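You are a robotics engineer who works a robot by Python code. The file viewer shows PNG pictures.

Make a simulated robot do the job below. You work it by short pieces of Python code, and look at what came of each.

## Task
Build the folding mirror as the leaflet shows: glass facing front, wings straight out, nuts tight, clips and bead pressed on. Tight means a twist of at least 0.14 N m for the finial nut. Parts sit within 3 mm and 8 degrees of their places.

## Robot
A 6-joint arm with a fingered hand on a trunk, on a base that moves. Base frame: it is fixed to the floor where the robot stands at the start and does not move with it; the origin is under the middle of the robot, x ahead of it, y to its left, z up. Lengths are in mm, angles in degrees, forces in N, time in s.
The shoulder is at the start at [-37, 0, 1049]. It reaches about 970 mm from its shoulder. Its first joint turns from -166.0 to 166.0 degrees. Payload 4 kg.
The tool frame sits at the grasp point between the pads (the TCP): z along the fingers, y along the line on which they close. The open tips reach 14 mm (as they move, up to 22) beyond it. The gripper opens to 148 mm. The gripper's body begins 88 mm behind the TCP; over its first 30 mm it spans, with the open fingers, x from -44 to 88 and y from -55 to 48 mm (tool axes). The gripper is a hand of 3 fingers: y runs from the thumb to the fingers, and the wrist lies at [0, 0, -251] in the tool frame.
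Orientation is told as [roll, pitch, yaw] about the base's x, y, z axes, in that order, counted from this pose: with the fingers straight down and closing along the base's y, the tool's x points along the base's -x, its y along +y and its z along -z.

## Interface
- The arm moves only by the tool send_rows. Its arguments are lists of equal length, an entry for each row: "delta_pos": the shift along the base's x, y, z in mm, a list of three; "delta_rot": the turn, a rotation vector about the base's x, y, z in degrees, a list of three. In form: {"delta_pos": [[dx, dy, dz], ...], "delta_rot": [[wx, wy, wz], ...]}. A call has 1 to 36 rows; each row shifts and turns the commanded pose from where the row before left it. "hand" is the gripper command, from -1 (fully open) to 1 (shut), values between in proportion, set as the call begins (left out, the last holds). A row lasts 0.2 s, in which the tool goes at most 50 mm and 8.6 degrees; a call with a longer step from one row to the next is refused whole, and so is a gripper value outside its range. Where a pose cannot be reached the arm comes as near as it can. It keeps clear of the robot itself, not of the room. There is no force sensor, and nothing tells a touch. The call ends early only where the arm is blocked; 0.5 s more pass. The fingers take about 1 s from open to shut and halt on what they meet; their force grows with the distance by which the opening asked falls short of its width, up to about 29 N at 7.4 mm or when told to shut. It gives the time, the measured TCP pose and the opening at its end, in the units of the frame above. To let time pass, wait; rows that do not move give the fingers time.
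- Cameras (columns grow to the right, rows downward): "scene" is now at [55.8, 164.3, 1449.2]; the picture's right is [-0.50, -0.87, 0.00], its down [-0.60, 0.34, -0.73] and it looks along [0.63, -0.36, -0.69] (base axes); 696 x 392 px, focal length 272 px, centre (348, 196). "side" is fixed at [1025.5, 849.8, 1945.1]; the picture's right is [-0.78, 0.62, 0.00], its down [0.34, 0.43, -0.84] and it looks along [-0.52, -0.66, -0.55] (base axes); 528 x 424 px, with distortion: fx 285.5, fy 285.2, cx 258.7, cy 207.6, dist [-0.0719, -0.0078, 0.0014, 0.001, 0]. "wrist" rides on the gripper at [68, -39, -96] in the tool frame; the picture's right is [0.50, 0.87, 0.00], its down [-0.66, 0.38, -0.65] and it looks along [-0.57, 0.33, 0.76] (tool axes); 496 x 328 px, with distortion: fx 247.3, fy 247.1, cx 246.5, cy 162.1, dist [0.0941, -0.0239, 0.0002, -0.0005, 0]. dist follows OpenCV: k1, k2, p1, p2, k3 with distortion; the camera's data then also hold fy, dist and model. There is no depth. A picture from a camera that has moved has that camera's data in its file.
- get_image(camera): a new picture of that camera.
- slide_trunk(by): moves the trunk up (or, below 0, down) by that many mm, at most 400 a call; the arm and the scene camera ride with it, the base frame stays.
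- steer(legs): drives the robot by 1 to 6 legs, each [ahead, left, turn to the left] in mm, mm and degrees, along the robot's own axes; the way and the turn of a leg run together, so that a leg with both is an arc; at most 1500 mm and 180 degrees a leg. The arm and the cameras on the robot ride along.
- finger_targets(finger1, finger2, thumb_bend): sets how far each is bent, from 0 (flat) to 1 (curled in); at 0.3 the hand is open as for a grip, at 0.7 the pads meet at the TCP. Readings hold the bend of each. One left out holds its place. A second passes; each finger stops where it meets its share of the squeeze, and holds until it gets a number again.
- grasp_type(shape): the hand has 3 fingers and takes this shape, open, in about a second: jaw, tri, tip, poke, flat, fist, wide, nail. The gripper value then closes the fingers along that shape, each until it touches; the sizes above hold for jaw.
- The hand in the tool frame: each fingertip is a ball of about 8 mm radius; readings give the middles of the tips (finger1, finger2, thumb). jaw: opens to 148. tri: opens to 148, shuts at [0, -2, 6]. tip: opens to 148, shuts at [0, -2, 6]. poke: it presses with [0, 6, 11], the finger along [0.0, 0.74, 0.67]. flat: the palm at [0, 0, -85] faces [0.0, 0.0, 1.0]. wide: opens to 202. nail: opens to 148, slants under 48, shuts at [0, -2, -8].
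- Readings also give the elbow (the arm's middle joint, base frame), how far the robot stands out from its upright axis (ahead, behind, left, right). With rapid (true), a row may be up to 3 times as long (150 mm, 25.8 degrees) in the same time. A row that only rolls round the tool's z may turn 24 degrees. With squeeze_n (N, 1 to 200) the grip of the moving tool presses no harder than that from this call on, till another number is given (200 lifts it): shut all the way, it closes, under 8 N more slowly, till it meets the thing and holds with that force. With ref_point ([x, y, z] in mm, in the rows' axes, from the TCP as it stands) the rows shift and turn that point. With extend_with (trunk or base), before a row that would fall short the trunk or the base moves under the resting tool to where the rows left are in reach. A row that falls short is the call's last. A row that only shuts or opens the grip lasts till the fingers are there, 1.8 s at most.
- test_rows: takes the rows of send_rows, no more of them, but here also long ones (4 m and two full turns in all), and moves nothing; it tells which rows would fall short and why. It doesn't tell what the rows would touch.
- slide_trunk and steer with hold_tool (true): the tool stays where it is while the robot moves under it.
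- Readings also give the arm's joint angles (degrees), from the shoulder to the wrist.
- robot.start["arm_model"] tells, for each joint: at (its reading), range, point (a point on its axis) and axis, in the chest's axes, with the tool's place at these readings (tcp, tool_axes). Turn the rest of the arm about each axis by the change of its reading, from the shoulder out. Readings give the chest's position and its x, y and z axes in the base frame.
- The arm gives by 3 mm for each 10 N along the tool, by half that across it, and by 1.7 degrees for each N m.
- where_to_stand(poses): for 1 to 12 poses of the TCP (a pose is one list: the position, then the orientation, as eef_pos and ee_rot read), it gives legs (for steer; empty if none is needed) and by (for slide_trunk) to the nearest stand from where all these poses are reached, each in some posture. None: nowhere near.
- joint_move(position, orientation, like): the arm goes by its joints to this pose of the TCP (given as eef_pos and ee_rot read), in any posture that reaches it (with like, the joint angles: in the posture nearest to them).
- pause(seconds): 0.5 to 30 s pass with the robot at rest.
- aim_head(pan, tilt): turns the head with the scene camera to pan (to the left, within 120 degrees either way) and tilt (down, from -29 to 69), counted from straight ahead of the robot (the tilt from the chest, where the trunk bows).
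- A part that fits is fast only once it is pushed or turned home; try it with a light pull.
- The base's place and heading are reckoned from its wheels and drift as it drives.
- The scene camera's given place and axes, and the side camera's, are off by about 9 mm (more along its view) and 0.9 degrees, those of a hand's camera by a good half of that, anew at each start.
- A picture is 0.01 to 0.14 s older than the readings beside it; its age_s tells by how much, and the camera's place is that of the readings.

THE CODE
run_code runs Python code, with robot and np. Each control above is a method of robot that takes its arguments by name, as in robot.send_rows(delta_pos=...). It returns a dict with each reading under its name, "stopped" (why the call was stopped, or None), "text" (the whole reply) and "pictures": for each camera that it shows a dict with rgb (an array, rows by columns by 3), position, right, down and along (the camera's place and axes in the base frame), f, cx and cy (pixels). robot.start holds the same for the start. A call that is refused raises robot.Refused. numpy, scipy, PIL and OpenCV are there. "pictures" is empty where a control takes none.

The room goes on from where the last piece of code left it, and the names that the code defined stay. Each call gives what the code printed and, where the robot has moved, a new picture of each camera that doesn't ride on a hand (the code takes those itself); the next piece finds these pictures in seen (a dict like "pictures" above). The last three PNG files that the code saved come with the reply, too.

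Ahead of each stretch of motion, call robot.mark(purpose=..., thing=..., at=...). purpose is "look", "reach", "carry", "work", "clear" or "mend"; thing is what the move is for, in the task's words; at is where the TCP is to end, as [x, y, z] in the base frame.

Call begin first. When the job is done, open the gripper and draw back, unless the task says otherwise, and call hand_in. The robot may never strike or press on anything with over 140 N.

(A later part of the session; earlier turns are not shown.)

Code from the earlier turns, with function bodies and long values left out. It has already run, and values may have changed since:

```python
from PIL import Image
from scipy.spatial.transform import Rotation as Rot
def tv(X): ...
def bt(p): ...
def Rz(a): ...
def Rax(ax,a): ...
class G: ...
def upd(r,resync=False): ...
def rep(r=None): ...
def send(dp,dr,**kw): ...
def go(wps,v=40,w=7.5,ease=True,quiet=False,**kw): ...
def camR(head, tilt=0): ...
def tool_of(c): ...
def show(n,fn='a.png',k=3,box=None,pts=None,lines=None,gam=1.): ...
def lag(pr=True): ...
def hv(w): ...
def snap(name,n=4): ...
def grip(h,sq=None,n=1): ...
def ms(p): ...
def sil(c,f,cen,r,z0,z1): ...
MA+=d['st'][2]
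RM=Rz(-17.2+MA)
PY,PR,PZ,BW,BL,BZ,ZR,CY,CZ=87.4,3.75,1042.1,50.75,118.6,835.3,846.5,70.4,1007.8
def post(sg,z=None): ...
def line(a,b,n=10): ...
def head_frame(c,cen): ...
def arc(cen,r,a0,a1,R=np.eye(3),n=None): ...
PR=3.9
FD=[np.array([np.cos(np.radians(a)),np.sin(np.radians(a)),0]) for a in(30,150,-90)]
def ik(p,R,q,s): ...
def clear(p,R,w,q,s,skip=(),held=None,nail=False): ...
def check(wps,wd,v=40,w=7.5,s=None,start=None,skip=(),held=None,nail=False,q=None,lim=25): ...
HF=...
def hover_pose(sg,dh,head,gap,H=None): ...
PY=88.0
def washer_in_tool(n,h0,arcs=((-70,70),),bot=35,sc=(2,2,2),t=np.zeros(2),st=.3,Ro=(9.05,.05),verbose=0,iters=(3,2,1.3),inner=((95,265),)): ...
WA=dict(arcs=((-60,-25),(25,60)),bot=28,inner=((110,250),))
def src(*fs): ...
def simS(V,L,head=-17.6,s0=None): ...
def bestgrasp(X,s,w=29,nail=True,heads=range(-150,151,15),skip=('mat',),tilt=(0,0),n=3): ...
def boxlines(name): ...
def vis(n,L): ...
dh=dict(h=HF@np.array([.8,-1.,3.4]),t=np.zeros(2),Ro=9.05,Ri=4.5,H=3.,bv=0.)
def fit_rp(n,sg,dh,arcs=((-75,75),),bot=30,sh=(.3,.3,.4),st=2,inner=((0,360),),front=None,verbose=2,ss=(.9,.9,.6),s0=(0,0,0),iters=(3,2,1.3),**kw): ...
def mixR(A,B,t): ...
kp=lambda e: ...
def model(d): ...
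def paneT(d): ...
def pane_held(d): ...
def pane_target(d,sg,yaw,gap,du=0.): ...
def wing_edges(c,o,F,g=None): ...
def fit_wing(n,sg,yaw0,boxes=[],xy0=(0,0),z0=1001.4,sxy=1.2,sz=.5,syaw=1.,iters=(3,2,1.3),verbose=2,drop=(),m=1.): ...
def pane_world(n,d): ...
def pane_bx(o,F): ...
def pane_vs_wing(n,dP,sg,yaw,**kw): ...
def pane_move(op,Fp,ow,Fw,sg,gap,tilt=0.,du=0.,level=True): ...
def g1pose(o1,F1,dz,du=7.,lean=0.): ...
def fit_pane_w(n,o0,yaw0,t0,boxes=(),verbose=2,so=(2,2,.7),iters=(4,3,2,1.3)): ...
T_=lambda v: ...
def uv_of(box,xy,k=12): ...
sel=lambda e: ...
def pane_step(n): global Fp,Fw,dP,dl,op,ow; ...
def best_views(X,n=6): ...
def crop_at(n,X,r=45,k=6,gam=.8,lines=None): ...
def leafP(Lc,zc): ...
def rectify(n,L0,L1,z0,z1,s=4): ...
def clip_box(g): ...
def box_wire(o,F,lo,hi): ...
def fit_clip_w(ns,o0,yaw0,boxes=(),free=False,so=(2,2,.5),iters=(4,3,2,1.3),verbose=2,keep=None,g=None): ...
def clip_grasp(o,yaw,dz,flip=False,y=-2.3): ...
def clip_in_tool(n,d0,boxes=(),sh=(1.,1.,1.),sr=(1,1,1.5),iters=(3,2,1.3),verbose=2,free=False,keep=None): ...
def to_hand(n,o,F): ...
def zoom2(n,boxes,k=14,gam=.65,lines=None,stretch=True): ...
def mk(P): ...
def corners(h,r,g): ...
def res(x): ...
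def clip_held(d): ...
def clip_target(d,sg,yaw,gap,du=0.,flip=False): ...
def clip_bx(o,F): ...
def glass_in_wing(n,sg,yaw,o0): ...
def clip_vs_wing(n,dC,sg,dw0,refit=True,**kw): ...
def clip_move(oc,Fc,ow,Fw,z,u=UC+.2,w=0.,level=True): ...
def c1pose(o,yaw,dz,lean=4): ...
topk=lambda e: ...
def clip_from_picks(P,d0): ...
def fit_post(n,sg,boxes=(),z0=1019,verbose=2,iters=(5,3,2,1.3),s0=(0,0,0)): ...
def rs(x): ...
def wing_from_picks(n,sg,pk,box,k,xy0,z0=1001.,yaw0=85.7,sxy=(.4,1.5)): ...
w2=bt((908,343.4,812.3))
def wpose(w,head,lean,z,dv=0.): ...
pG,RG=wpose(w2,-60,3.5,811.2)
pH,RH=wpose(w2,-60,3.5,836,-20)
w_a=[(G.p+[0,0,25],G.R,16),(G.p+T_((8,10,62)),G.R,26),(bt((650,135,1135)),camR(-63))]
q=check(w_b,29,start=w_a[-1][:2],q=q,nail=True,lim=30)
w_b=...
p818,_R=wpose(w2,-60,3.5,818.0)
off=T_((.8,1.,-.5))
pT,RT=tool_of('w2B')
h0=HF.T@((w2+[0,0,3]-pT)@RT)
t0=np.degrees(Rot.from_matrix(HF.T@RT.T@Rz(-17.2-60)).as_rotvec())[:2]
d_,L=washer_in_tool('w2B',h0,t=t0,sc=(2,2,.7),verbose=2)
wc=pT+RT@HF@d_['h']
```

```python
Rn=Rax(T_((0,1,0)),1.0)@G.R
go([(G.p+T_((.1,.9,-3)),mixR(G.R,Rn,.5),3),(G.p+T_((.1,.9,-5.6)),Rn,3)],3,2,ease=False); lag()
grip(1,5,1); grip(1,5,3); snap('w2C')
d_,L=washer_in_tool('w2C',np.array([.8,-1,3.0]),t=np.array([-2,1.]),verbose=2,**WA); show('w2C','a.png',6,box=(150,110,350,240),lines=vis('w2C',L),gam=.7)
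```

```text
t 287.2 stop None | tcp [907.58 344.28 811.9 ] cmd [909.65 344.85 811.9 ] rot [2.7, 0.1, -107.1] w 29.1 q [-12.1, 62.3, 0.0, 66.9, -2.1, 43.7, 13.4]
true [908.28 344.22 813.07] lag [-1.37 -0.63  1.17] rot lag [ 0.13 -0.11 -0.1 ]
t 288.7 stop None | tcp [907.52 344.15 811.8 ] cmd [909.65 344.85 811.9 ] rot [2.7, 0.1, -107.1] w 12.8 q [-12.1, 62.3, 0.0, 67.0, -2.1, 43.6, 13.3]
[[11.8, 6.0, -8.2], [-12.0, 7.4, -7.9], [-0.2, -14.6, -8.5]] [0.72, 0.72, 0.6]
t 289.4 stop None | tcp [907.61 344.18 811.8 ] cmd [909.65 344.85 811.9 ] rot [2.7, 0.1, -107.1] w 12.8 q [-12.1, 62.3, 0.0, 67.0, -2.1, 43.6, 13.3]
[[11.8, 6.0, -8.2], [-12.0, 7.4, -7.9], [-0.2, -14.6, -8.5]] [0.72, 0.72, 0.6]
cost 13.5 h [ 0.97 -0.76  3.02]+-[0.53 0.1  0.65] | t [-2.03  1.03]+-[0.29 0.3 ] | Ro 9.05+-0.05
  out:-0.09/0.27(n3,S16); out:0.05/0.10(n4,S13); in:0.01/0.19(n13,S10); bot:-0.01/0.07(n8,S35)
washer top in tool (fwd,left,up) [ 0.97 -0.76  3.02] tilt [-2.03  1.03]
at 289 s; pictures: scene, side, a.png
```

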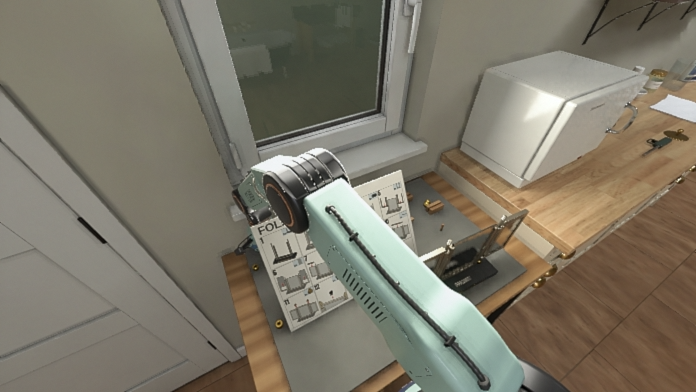

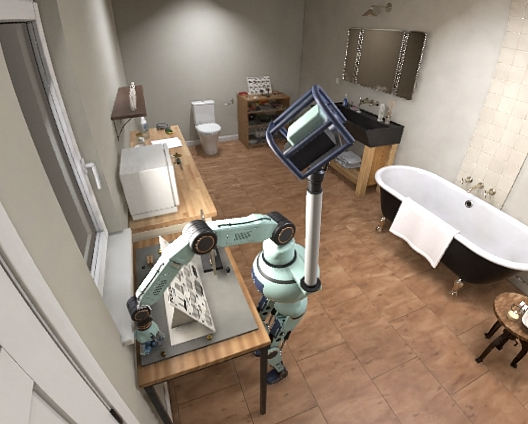

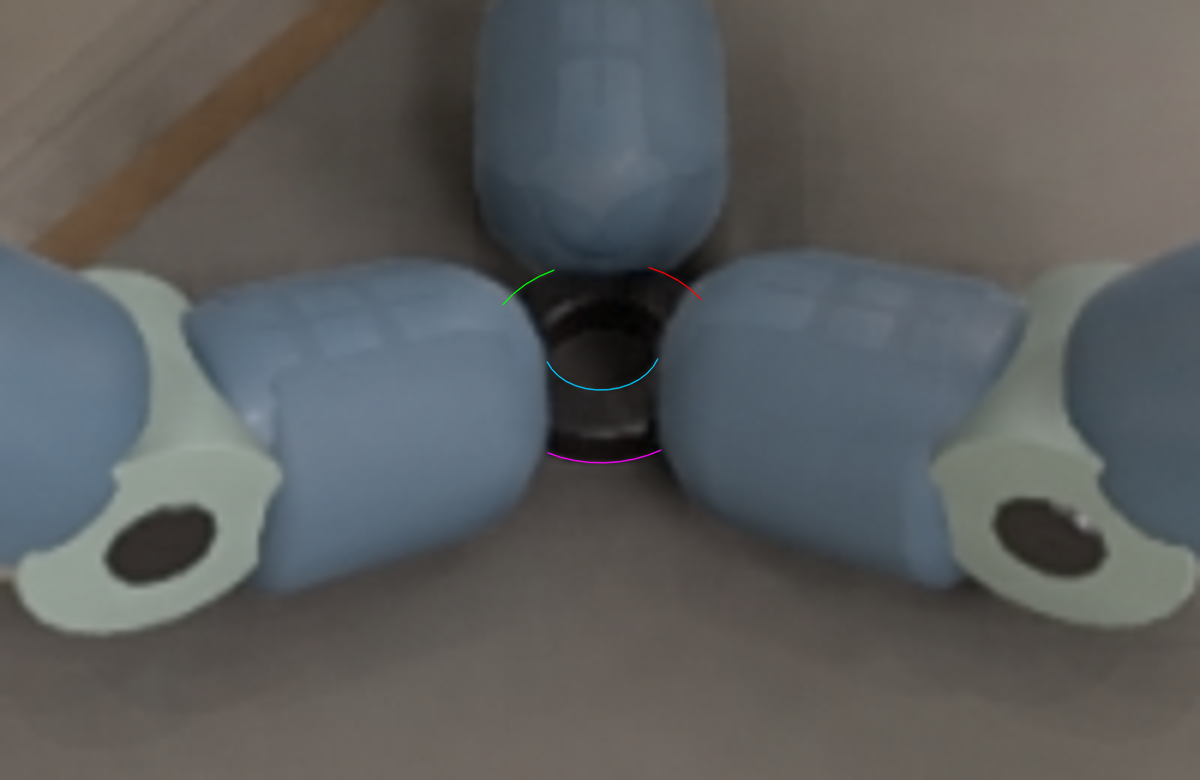

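```python
robot.mark(purpose='carry',thing='washer',at=post(1,1030).round(0).tolist())
send([[0,0,2.5],T_((-2,0,3)),T_((-7,0,4)),T_((-9,0,6)),T_((-6,0,8))],[[0,0,0]]*5); rep(); snap('w2D'); print(G.s['fingertips'])
d_,L=washer_in_tool('w2D',np.array([.9,-.8,3.2]),t=np.array([-1.5,.7]),st=1.5,sc=(.7,.7,.7),verbose=2,**WA); show('w2D','a.png',6,box=(150,110,350,240),lines=vis('w2D',L),gam=.7)
dh2=dict(dh,h=HF@d_['h'],t=d_['t']*.5)
pa,Ra=hover_pose(1,dh2,MA-60,18); print(tv(pa))
wps=[(bt((883,343,875)),G.R,26),(bt((884,340,960)),camR(-60)),(bt((886,325,1045)),camR(-60)),(bt((862,295,1118)),camR(-60)),(bt((775,215,1138)),camR(-61)),(bt((660,90,1120)),mixR(camR(-61),Ra,.6)),(pa+T_((22,18,28)),Ra),(pa+[0,0,9],Ra,20),(pa,Ra,10)]
check(wps,13,nail=True,lim=30)
q=ik(pa,Ra,np.array([35,5,0,130,0,40,-30.]),G.s)[0]
for hd in(-90,-64,-34,-4,26):
    p_,R_=hover_pose(1,dh2,hd,-13.5); q_=ik(p_,R_,q,G.s)[0]; print(hd,q_.round(0),clear(p_,R_,27,q_,G.s,nail=True)[:3])
```

```text
t 290.8 stop None | tcp [883.88 343.74 835.7 ] cmd [885.65 344.85 835.4 ] rot [2.7, 0.1, -107.1] w 12.8 q [-12.6, 56.3, 0.0, 75.8, -2.3, 40.7, 14.1]
[[11.8, 6.0, -8.2], [-12.0, 7.4, -7.9], [-0.2, -14.6, -8.5]]
cost 7.0 h [ 0.88 -0.73  2.96]+-[0.4  0.11 0.49] | t [-1.67  1.4 ]+-[0.93 0.83] | Ro 9.03+-0.05
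  out:-0.01/0.10(n4,S18); out:-0.06/0.12(n3,S17); in:-0.21/0.22(n14,S25); bot:0.08/0.08(n9,S33)
washer top in tool (fwd,left,up) [ 0.88 -0.73  2.96] tilt [-1.67  1.4 ]
[ 551.18  -13.94 1060.14]
   sill:12.6 body-100@[884.0, 344.0, 861.0]; post1:18.9 finger@[551.0, -14.0, 1060.0]; mat:21.9 finger@[886.0, 345.0, 835.0]; leaf:24.9 forearm@[886.0, 345.0, 835.0]
   q end [ 41.   3.   0. 129.   5.  44. -40.]
-90 [ 40.   7.   0. 131.   5.  38. -14.] [(7.6, 'post1', 'finger'), (10.3, 'mirror', 'finger'), (14.0, 'wL', 'finger')]
-64 [ 40.   7.   0. 131.   6.  38. -41.] [(6.6, 'post1', 'finger'), (11.0, 'mirror', 'finger'), (11.3, 'wL', 'finger')]
-34 [ 41.   7.   0. 131.   6.  38. -72.] [(6.8, 'post1', 'finger'), (10.7, 'wL', 'finger'), (14.1, 'mirror', 'finger')]
-4 [  41.    7.    0.  130.    7.   39. -102.] [(7.4, 'post1', 'finger'), (10.5, 'mirror', 'finger'), (11.5, 'wL', 'finger')]
26 [  41.    8.    0.  130.    6.   40. -132.] [(6.6, 'post1', 'finger'), (9.6, 'mirror', 'finger'), (13.9, 'wL', 'finger')]
at 291 s; pictures: scene, side, a.png
```

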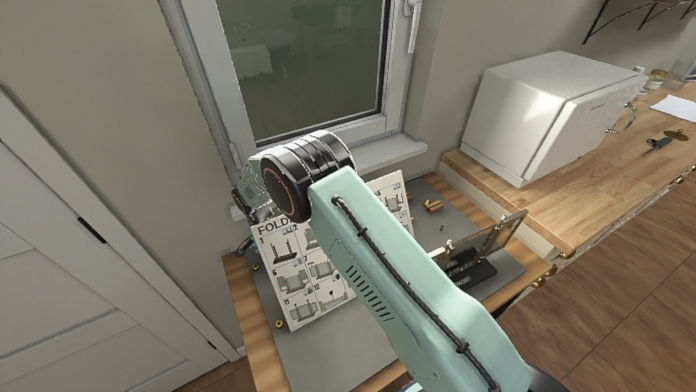

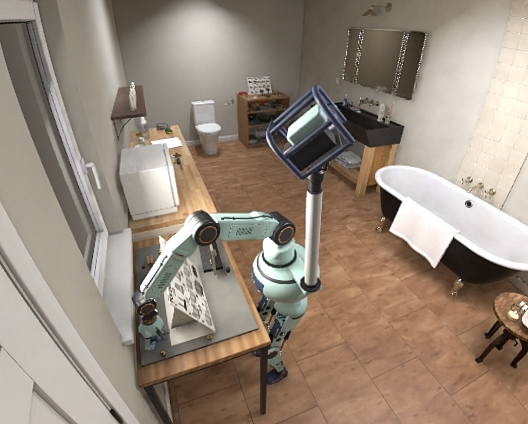

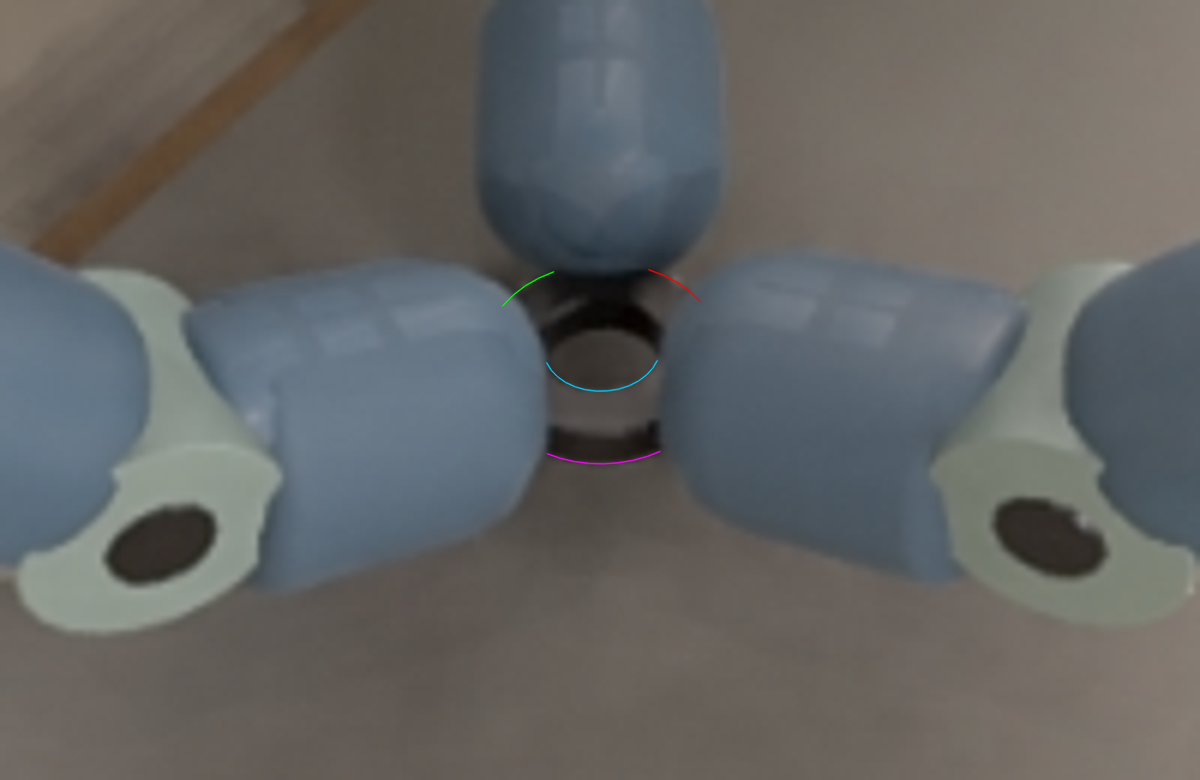

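```python
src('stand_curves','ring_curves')
dh2=dict(dh,h=HF@np.array([.9,-.75,3.1]),t=np.array([-1.5,.9]))
pa,Ra=hover_pose(1,dh2,MA,18)
wps=[(bt((883,343,875)),G.R,26),(bt((884,340,960)),camR(-60)),(bt((886,325,1045)),camR(-60)),(bt((862,295,1118)),camR(-55)),(bt((775,215,1138)),camR(-38)),(bt((660,90,1120)),camR(-16)),(pa+T_((22,18,28)),Ra),(pa+[0,0,9],Ra,20),(pa,Ra,10)]
check(wps,13,nail=True,lim=30)
go(wps,34); lag(); snap('w2E'); print(G.s['fingertips'])
show('w2E','a.png',3)
```

```text
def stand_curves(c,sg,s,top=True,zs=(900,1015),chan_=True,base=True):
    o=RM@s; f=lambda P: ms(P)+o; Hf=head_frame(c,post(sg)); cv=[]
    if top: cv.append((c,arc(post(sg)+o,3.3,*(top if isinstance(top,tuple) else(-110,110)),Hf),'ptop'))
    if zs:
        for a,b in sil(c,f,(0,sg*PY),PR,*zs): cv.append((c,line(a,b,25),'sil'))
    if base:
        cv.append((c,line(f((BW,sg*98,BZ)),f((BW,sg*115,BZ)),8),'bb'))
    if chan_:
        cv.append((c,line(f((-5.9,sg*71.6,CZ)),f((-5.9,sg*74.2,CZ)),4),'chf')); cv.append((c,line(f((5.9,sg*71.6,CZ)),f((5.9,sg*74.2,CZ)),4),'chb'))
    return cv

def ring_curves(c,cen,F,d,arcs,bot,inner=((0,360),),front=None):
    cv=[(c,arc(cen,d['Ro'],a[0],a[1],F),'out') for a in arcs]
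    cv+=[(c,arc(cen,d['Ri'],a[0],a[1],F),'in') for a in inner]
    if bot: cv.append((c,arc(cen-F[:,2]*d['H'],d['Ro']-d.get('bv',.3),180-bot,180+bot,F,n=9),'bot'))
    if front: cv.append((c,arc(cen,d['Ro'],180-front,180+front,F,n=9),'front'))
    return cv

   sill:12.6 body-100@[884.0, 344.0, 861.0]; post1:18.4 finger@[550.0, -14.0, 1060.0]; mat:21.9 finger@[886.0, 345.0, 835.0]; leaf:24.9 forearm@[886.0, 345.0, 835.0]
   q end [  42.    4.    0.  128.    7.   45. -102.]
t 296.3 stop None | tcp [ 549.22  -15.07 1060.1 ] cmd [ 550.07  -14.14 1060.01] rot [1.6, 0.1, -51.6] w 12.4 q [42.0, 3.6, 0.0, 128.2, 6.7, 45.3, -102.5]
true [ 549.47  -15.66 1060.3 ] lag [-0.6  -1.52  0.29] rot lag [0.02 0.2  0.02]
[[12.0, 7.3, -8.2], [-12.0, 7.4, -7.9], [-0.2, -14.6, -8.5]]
at 296 s; pictures: scene, side, a.png
```

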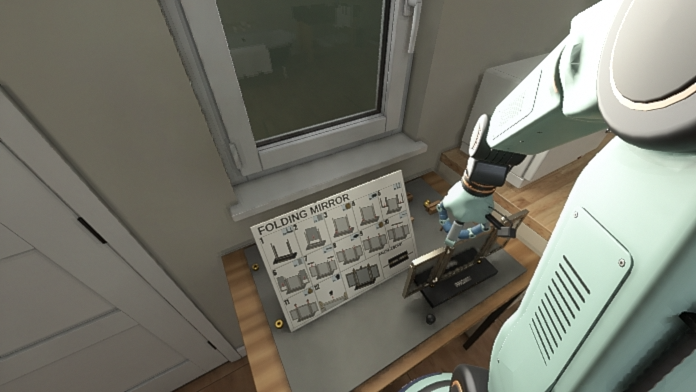

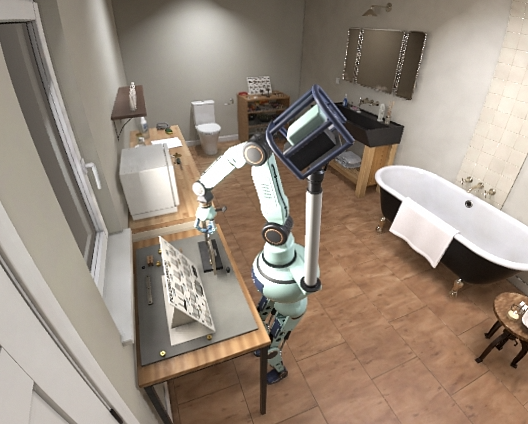

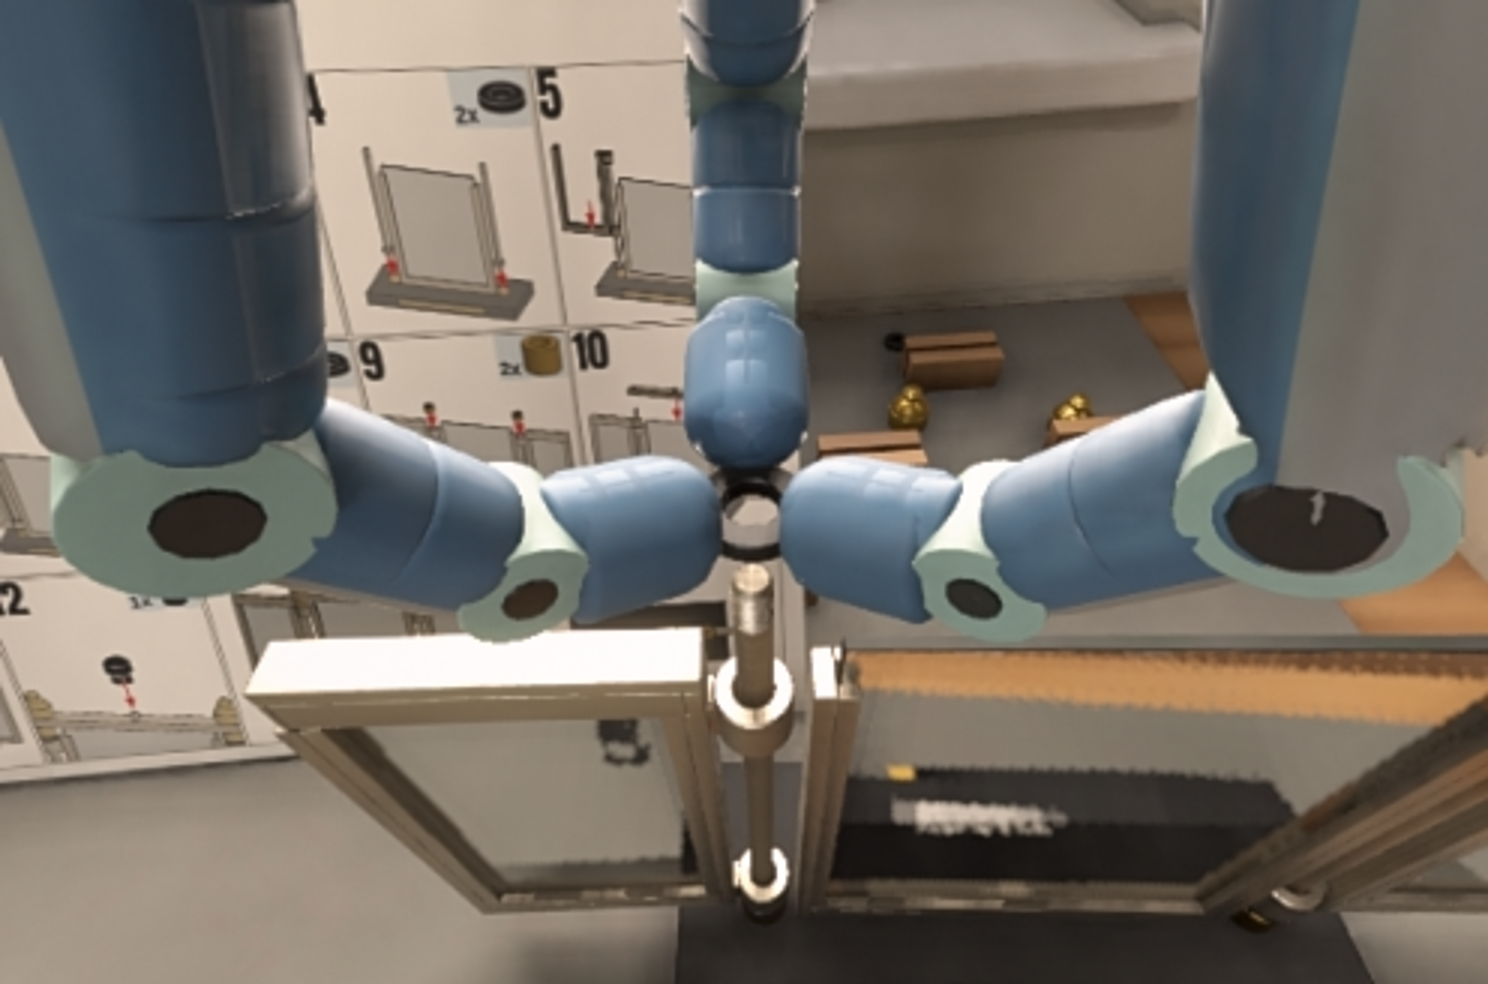

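```python
def stand_curves(c,sg,s,top=True,zs=((885,950),(1010,1026)),chan_=True,base=False,wring=True):
    o=RM@s; f=lambda P: ms(P)+o; Hf=head_frame(c,post(sg)); cv=[]
    if top: cv.append((c,arc(post(sg)+o,3.3,*(top if isinstance(top,tuple) else(-110,110)),Hf),'ptop'))
    for z_ in zs or ():
        for a,b in sil(c,f,(0,sg*PY),PR,*z_): cv.append((c,line(a,b,14),'sil'))
    if chan_:
        cv.append((c,line(f((-5.9,sg*71.6,CZ)),f((-5.9,sg*74.2,CZ)),4),'chf')); cv.append((c,line(f((5.9,sg*71.6,CZ)),f((5.9,sg*74.2,CZ)),4),'chb'))
    if wring: cv.append((c,arc(post(sg,1001.)+o+RM@[0,sg*.5,0],9.0,110,250,Hf),'wring'))
    return cv
d_,off,L=fit_rp('w2E',1,dh2,st=1,**WA); show('w2E','a.png',6,box=(190,130,310,320),lines=vis('w2E',L))
```

```text
cost 40.8 h [-1.12 -0.29 -2.86]+-[0.19 0.13 0.26] | t [-1.44  1.78]+-[0.75 0.6 ] | s [ 0.71 -1.28 -0.56]+-[0.25 0.06 0.45]
  out:0.03/0.05(n4,S69); out:0.03/0.04(n4,S44); in:0.15/0.37(n13,S39); bot:-0.03/0.15(n9,S137); ptop:0.72/0.72(n19,S106); sil:-0.26/0.26(n14,S15); sil:0.10/0.10(n14,S22); sil:-0.01/0.06(n5,S172); sil:0.03/0.03(n14,S96); chf:-0.06/0.06(n4,S158); chb:0.11/0.11(n4,S158); wring:0.96/0.96(n14,S182)
OFF [-1.31 -0.34 18.61] axis lean [ 1.09 -0.07]
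at 296 s; pictures: a.png
```

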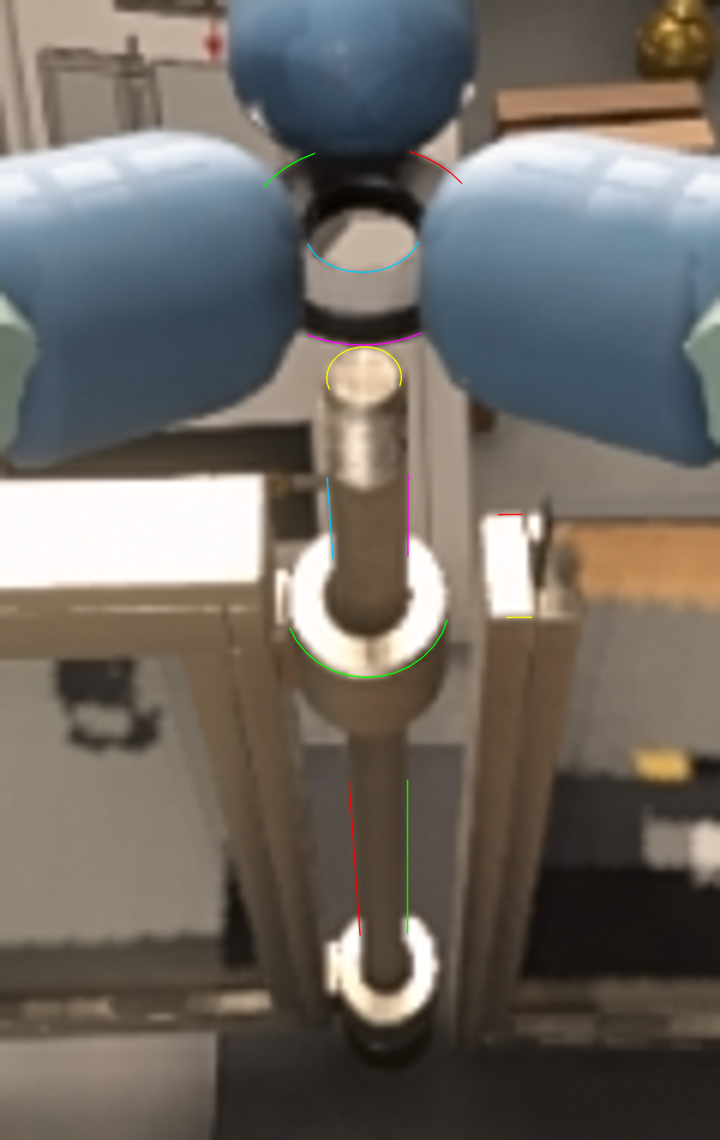

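```python
mv=RM@np.array([-off[0],-off[1],2.5-off[2]]); go([(G.p+mv+[0,0,5],None,6),(G.p+mv,None,5)],6,ease=False); lag(); snap('w2F')
d_,off,L=fit_rp('w2F',1,dh2,st=1,top=False,s0=(.5,-.5,-.3),**WA); show('w2F','a.png',6,box=(190,130,310,320),lines=vis('w2F',L))
```

```text
t 297.3 stop None | tcp [ 549.12  -13.74 1043.4 ] cmd [ 551.4  -13.9 1043.9] rot [1.6, 0.1, -51.6] w 12.5 q [41.6, 5.5, 0.0, 129.3, 6.9, 42.3, -102.5]
true [ 549.56  -14.23 1043.33] lag [-1.84 -0.33 -0.57] rot lag [-0.04  0.22 -0.01]
cost 32.5 h [-1.21 -0.32 -2.87]+-[0.19 0.13 0.26] | t [-1.46  2.17]+-[0.73 0.59] | s [-0.22 -0.93 -1.08]+-[0.29 0.05 0.49]
  out:0.08/0.08(n3,S100); out:0.07/0.07(n4,S42); in:0.19/0.23(n14,S96); bot:0.00/0.15(n9,S100); sil:-0.42/0.42(n14,S16); sil:0.13/0.13(n14,S35); sil:-0.09/0.12(n14,S73); sil:0.08/0.08(n14,S76); chf:0.03/0.05(n4,S163); chb:0.08/0.08(n4,S206); wring:1.09/1.09(n14,S174)
OFF [-0.35  0.67  2.18] axis lean [1.49 0.01]
at 297 s; pictures: scene, side, a.png
```

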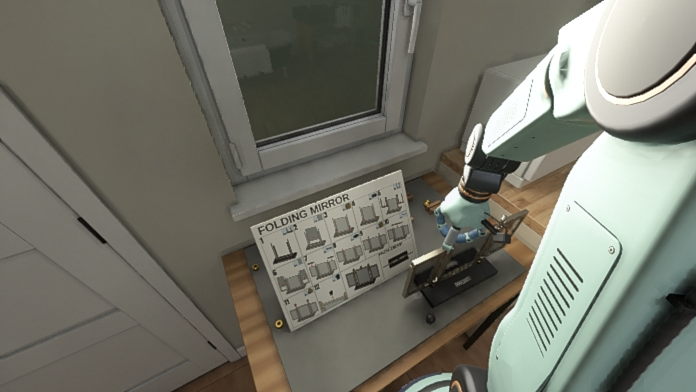

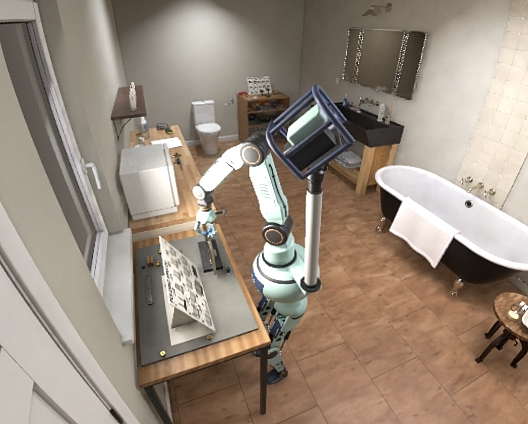

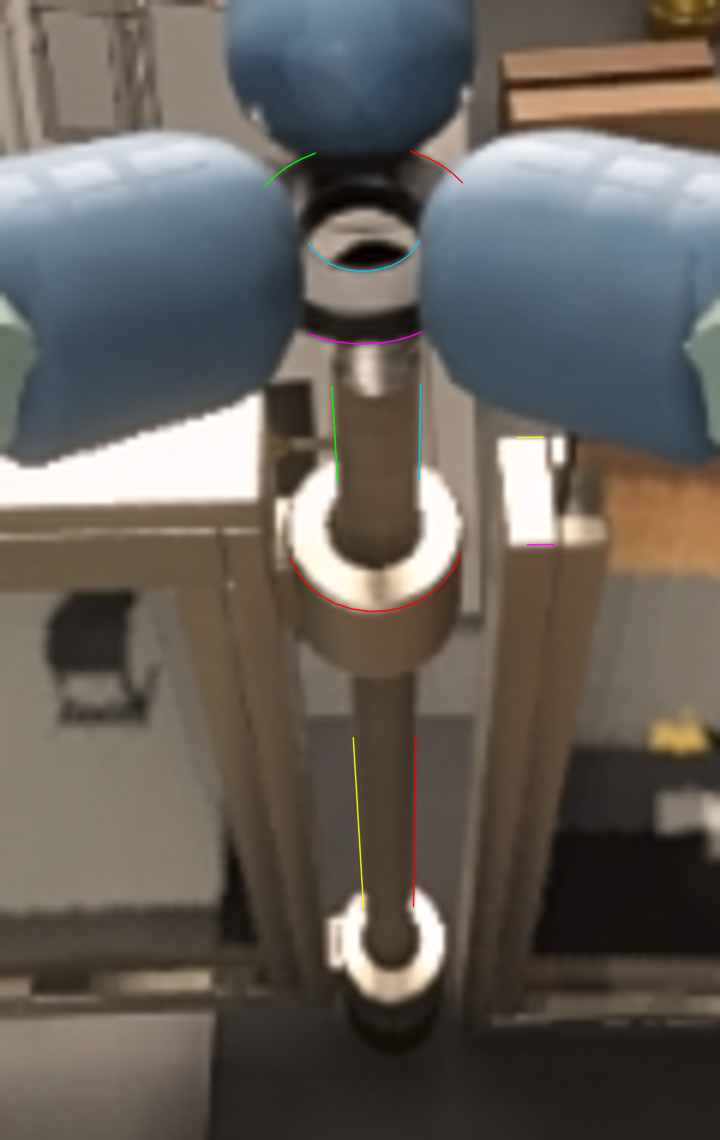

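```python
send([RM@[.6,-.7,-.5],[0,0,-2],[0,0,-2.5],[0,0,-3]],[[0,0,0]]*4); rep(); lag(); snap('w2G'); print(G.s['fingertips'])
d_,off,L=fit_rp('w2G',1,dh2,st=2,top=False,s0=(0,-.5,-.5),zs=((885,950),(1010,1020)),**dict(WA,inner=())); show('w2G','a.png',6,box=(190,130,310,320),lines=vis('w2G',L))
```

```text
t 298.5 stop None | tcp [ 550.6   -14.12 1036.9 ] cmd [ 551.94  -14.64 1035.9 ] rot [1.6, 0.1, -51.6] w 12.5 q [41.5, 6.4, 0.0, 129.6, 7.1, 41.0, -102.6]
true [ 551.23  -15.05 1036.64] lag [-0.71 -0.41  0.74] rot lag [-0.06  0.21 -0.03]
[[12.0, 7.3, -8.2], [-12.0, 7.4, -7.9], [-0.2, -14.6, -8.5]]
cost 33.1 h [-1.15 -0.3  -2.93]+-[0.2  0.16 0.27] | t [-1.47  2.67]+-[1.19 0.74] | s [ 0.6  -1.21 -0.91]+-[0.31 0.06 0.53]
  out:-0.00/0.06(n4,S56); out:0.05/0.06(n5,S27); bot:0.03/0.12(n9,S100); sil:-0.28/0.28(n14,S17); sil:0.45/0.45(n14,S27); sil:-0.15/0.15(n14,S88); sil:0.11/0.11(n14,S77); chf:0.08/0.08(n4,S173); wring:1.13/1.13(n14,S170)
OFF [ 0.48  0.31 -4.63] axis lean [1.97 0.05]
at 299 s; pictures: scene, side, a.png
```

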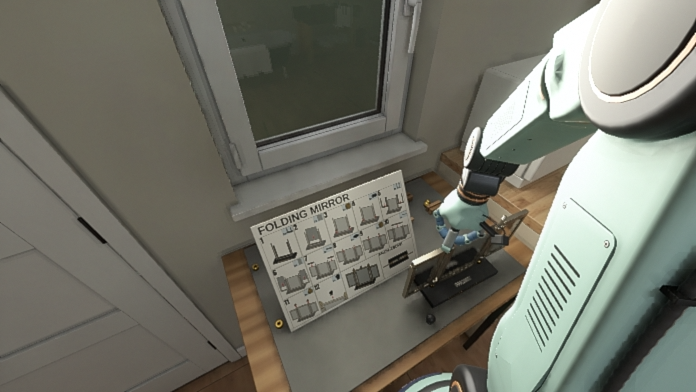

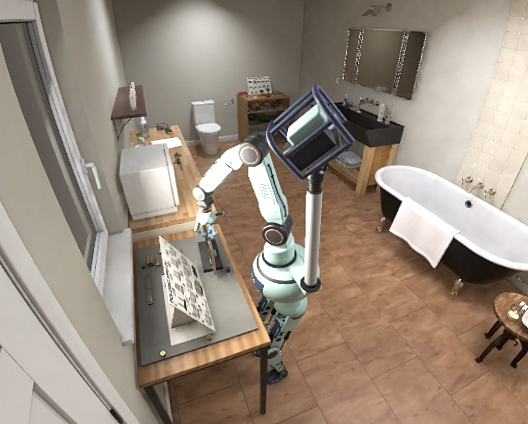

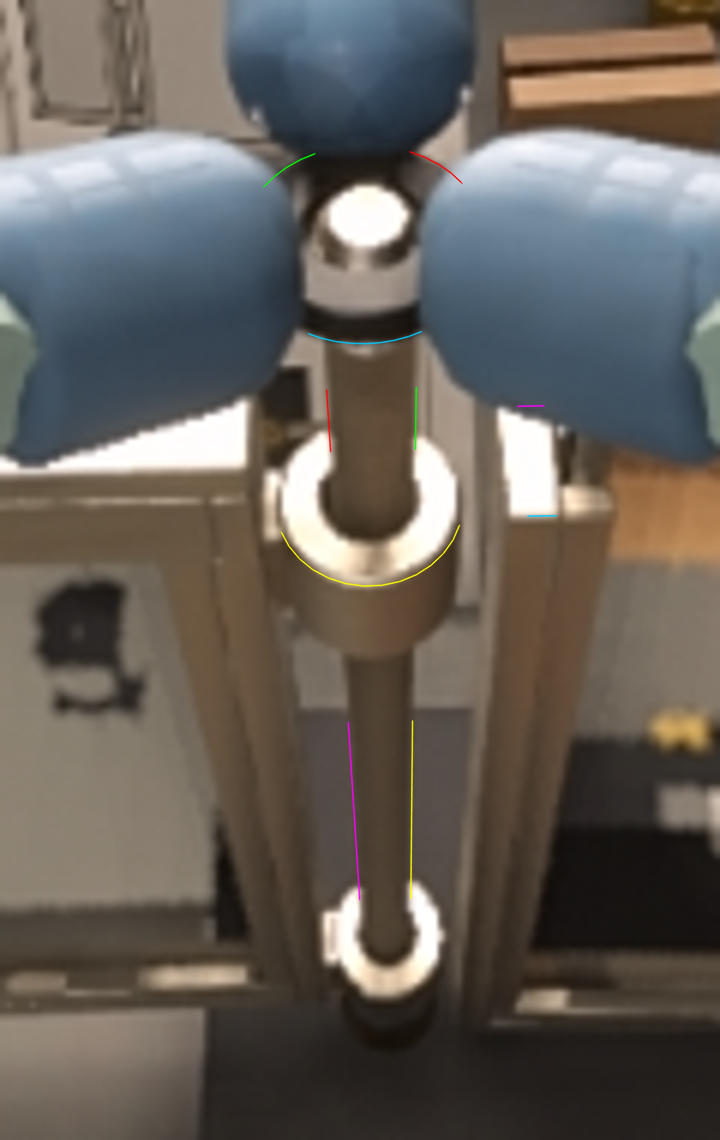

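```python
send([RM@[-.3,-.2,-3],[0,0,-5],[0,0,-4]],[[0,0,0]]*3); rep()
robot.mark(purpose='clear',thing='washer',at=(G.p+[0,0,40]).round(0).tolist())
grip(hv(27),n=3); snap('w2H'); show('w2H','a.png',5,box=(170,100,330,320))
```

```text
t 299.5 stop None | tcp [ 549.08  -15.63 1025.  ] cmd [ 551.63  -14.82 1023.9 ] rot [1.6, 0.1, -51.6] w 12.5 q [41.5, 7.8, 0.0, 130.4, 7.4, 38.9, -103.1]
t 301.1 stop None | tcp [ 549.11  -15.73 1025.1 ] cmd [ 551.63  -14.82 1023.9 ] rot [1.6, 0.1, -51.6] w 26.4 q [41.5, 7.8, 0.0, 130.4, 7.4, 38.9, -103.1]
[[19.6, 10.9, -7.5], [-18.0, 10.9, -7.7], [0.4, -22.5, -7.7]] [0.68, 0.68, 0.56]
at 301 s; pictures: scene, side, a.png
```

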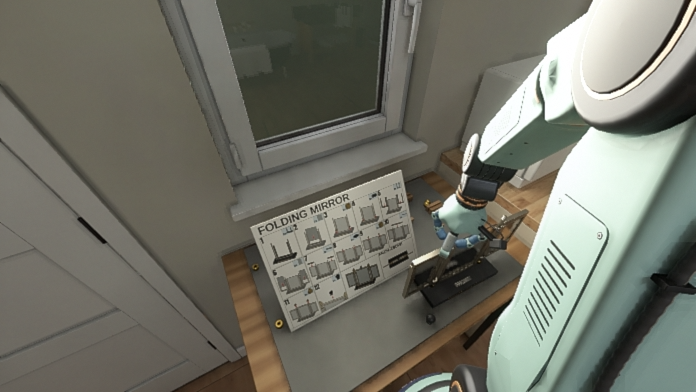

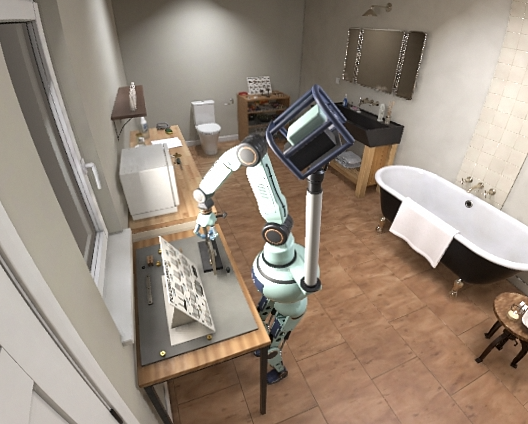

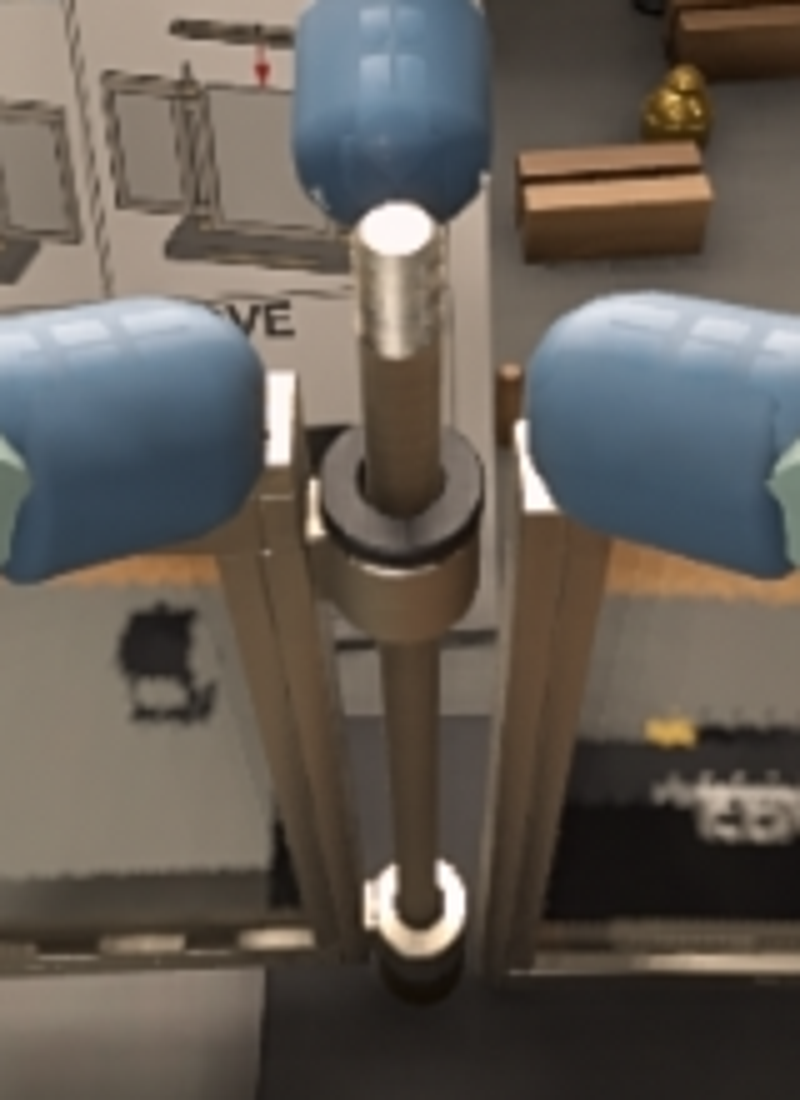

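```python
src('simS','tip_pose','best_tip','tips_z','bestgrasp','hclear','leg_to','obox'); print(FD); print(G.s.keys()); print({k:G.s[k] for k in G.s if k not in('pictures','text')})
print(best_views(bt((910.6,-146.2,815)),8))
```

```text
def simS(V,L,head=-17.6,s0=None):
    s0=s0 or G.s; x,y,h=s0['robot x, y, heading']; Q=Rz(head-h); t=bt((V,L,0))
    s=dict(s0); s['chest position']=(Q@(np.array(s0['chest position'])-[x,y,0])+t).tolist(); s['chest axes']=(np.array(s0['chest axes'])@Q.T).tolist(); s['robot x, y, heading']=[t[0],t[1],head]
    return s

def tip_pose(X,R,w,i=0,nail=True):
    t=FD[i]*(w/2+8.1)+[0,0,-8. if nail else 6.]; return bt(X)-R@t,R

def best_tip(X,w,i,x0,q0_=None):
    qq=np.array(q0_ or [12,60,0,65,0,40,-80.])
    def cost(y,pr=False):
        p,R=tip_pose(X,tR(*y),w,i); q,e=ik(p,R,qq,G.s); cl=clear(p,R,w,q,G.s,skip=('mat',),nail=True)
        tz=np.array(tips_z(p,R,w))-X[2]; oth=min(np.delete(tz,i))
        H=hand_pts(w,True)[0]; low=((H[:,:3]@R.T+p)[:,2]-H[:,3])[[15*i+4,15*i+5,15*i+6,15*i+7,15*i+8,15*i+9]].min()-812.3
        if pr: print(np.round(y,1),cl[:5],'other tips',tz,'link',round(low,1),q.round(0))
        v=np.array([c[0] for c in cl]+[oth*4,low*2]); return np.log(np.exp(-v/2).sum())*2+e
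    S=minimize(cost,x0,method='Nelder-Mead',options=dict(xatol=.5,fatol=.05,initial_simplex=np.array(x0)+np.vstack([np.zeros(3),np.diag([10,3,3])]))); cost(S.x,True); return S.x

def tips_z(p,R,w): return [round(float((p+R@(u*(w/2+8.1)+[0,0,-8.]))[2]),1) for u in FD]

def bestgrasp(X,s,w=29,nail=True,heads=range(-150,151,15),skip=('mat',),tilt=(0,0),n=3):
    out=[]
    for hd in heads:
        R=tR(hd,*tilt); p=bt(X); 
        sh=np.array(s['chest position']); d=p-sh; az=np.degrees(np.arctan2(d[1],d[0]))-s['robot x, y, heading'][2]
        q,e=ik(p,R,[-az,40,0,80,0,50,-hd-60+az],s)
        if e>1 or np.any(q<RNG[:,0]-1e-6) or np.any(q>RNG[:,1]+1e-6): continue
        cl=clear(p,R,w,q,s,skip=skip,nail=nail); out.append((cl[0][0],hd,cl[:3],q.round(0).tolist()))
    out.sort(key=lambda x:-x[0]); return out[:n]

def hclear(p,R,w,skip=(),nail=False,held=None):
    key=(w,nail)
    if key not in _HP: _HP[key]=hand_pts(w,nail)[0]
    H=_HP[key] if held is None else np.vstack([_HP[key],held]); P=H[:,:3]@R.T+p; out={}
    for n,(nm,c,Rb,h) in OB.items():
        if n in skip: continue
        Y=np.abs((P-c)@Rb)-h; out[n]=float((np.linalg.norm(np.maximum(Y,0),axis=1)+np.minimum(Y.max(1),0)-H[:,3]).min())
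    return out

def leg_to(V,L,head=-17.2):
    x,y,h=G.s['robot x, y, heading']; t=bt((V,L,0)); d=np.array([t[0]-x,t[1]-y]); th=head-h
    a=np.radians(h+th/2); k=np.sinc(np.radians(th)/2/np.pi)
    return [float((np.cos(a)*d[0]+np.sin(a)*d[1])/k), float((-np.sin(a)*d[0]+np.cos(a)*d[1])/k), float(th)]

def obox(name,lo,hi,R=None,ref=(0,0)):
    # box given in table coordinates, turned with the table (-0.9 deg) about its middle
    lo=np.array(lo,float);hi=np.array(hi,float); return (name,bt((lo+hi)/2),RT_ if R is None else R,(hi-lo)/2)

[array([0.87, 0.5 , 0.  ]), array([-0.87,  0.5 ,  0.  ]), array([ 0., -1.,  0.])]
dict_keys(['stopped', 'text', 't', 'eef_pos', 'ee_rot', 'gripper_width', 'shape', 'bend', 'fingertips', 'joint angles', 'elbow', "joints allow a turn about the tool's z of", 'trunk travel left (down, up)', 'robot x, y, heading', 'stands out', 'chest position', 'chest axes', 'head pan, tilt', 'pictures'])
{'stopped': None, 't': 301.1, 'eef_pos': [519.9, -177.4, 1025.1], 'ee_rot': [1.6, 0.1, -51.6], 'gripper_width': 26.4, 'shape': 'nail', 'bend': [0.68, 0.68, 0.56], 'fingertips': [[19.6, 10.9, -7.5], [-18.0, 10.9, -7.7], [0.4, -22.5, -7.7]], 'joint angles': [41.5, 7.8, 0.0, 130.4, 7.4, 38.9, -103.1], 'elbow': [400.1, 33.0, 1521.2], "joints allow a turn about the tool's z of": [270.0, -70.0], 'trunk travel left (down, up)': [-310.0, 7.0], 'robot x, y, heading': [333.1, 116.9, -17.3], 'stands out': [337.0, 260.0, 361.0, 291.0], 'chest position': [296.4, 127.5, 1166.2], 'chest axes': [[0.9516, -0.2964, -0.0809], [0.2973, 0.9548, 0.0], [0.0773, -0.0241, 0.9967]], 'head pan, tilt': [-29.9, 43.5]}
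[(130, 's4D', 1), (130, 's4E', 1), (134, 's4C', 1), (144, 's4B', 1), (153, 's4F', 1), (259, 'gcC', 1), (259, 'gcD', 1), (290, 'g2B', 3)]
at 301 s; pictures: none, as the robot has not moved
```

```python
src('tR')
w4=bt((910.6,-146.2,812.3))
Image.fromarray(np.vstack([np.hstack([crop_at(n,w4,62,4,lines=boxlines(['standC']) if False else None) for n in['s4D','s4B','gcC']]),np.hstack([crop_at(n,w4,62,4) for n in['g2B','c1C','w2E']])])).save('a.png')
for Vs,Ls in[(291,208),(291,150),(291,100),(291,60),(291,20),(270,60)]:
    s=simS(Vs,Ls,-17.3); print('--- stand',Vs,Ls)
    print(' wash4 grasp',bestgrasp((895,-110,812),s,heads=(-70,-60,50,60),n=1))
    print(' sp3',bestgrasp((868.6,401,828.3),s,w=34,nail=False,skip=('mat','sp3'),heads=range(-150,-29,15),n=1))
    print(' bar',bestgrasp((894,25,828),s,w=44,nail=False,skip=('mat','bar'),heads=(-60,),n=1))
    for nm,X in(('postL',(550,-15,1075)),('postL',(550,-15,1030)),('bead',(481,44,832))): print(' ',nm,[(b[3]) for b in bestgrasp(X,s,heads=(-4,),n=1)])
```

```text
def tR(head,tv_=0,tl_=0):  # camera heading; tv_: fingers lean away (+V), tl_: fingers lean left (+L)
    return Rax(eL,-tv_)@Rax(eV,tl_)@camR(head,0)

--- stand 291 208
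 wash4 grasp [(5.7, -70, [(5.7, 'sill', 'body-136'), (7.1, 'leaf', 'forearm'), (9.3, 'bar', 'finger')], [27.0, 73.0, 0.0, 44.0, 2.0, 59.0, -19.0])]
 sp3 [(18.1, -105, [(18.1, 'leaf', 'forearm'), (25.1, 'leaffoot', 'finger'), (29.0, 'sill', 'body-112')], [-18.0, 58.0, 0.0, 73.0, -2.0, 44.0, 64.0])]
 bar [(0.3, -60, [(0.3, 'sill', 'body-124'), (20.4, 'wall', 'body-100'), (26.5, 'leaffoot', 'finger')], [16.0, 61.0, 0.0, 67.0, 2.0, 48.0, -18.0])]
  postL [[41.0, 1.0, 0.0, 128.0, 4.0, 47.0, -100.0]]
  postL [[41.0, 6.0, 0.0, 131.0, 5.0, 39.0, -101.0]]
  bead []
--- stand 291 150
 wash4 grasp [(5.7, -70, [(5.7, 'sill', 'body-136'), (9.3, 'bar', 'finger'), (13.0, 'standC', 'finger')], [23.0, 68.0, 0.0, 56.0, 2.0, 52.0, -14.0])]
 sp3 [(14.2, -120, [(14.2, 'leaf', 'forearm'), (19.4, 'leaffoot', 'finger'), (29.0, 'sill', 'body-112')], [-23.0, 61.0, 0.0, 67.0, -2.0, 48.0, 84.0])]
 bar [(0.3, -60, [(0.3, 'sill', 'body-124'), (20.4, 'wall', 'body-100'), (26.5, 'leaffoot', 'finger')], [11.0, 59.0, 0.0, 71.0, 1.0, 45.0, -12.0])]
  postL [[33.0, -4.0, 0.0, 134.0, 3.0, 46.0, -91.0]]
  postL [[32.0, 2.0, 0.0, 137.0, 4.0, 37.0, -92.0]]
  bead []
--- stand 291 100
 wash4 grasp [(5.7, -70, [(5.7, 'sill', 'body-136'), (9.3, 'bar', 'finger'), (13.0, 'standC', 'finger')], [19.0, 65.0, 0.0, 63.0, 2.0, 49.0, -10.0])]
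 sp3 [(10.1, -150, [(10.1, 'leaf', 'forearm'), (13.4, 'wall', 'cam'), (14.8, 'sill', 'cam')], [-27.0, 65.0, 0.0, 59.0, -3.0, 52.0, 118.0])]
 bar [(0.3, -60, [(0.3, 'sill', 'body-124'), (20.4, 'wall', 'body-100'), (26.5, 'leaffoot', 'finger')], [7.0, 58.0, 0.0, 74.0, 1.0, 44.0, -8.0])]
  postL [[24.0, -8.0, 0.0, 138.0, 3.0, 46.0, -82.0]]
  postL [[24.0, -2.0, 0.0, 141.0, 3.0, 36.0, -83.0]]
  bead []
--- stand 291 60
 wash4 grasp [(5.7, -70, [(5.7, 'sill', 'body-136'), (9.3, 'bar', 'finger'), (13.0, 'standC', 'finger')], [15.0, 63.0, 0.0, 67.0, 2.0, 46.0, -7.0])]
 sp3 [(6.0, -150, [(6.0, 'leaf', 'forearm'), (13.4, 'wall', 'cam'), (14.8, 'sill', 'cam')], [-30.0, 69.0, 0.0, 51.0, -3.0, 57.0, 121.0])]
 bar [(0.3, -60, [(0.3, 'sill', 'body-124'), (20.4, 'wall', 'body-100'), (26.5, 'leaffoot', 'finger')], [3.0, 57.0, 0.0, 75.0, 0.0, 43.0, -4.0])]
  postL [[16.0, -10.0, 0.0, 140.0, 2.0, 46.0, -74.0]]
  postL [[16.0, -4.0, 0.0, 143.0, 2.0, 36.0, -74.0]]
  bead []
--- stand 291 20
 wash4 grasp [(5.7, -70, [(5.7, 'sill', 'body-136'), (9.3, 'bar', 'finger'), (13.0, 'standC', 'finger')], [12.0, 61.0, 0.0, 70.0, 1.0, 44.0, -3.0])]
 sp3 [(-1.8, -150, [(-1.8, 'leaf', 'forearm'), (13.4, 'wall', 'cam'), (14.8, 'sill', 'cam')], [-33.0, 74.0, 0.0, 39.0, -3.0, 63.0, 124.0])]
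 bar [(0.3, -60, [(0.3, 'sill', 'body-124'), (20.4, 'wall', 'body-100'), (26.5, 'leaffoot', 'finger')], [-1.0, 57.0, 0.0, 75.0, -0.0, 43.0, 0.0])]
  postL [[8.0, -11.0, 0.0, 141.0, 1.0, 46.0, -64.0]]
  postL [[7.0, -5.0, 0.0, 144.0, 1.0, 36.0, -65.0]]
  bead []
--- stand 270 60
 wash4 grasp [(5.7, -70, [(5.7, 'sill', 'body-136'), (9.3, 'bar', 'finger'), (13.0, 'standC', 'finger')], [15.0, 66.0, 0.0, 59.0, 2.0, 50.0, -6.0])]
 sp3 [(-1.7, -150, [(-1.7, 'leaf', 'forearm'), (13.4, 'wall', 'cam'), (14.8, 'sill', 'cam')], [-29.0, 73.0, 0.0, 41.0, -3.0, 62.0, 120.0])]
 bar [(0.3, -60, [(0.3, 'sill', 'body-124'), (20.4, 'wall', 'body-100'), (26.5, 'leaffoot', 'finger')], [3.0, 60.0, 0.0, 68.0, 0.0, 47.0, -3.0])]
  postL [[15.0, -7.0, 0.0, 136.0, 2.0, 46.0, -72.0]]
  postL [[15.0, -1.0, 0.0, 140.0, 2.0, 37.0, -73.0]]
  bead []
at 301 s; pictures: a.png
```

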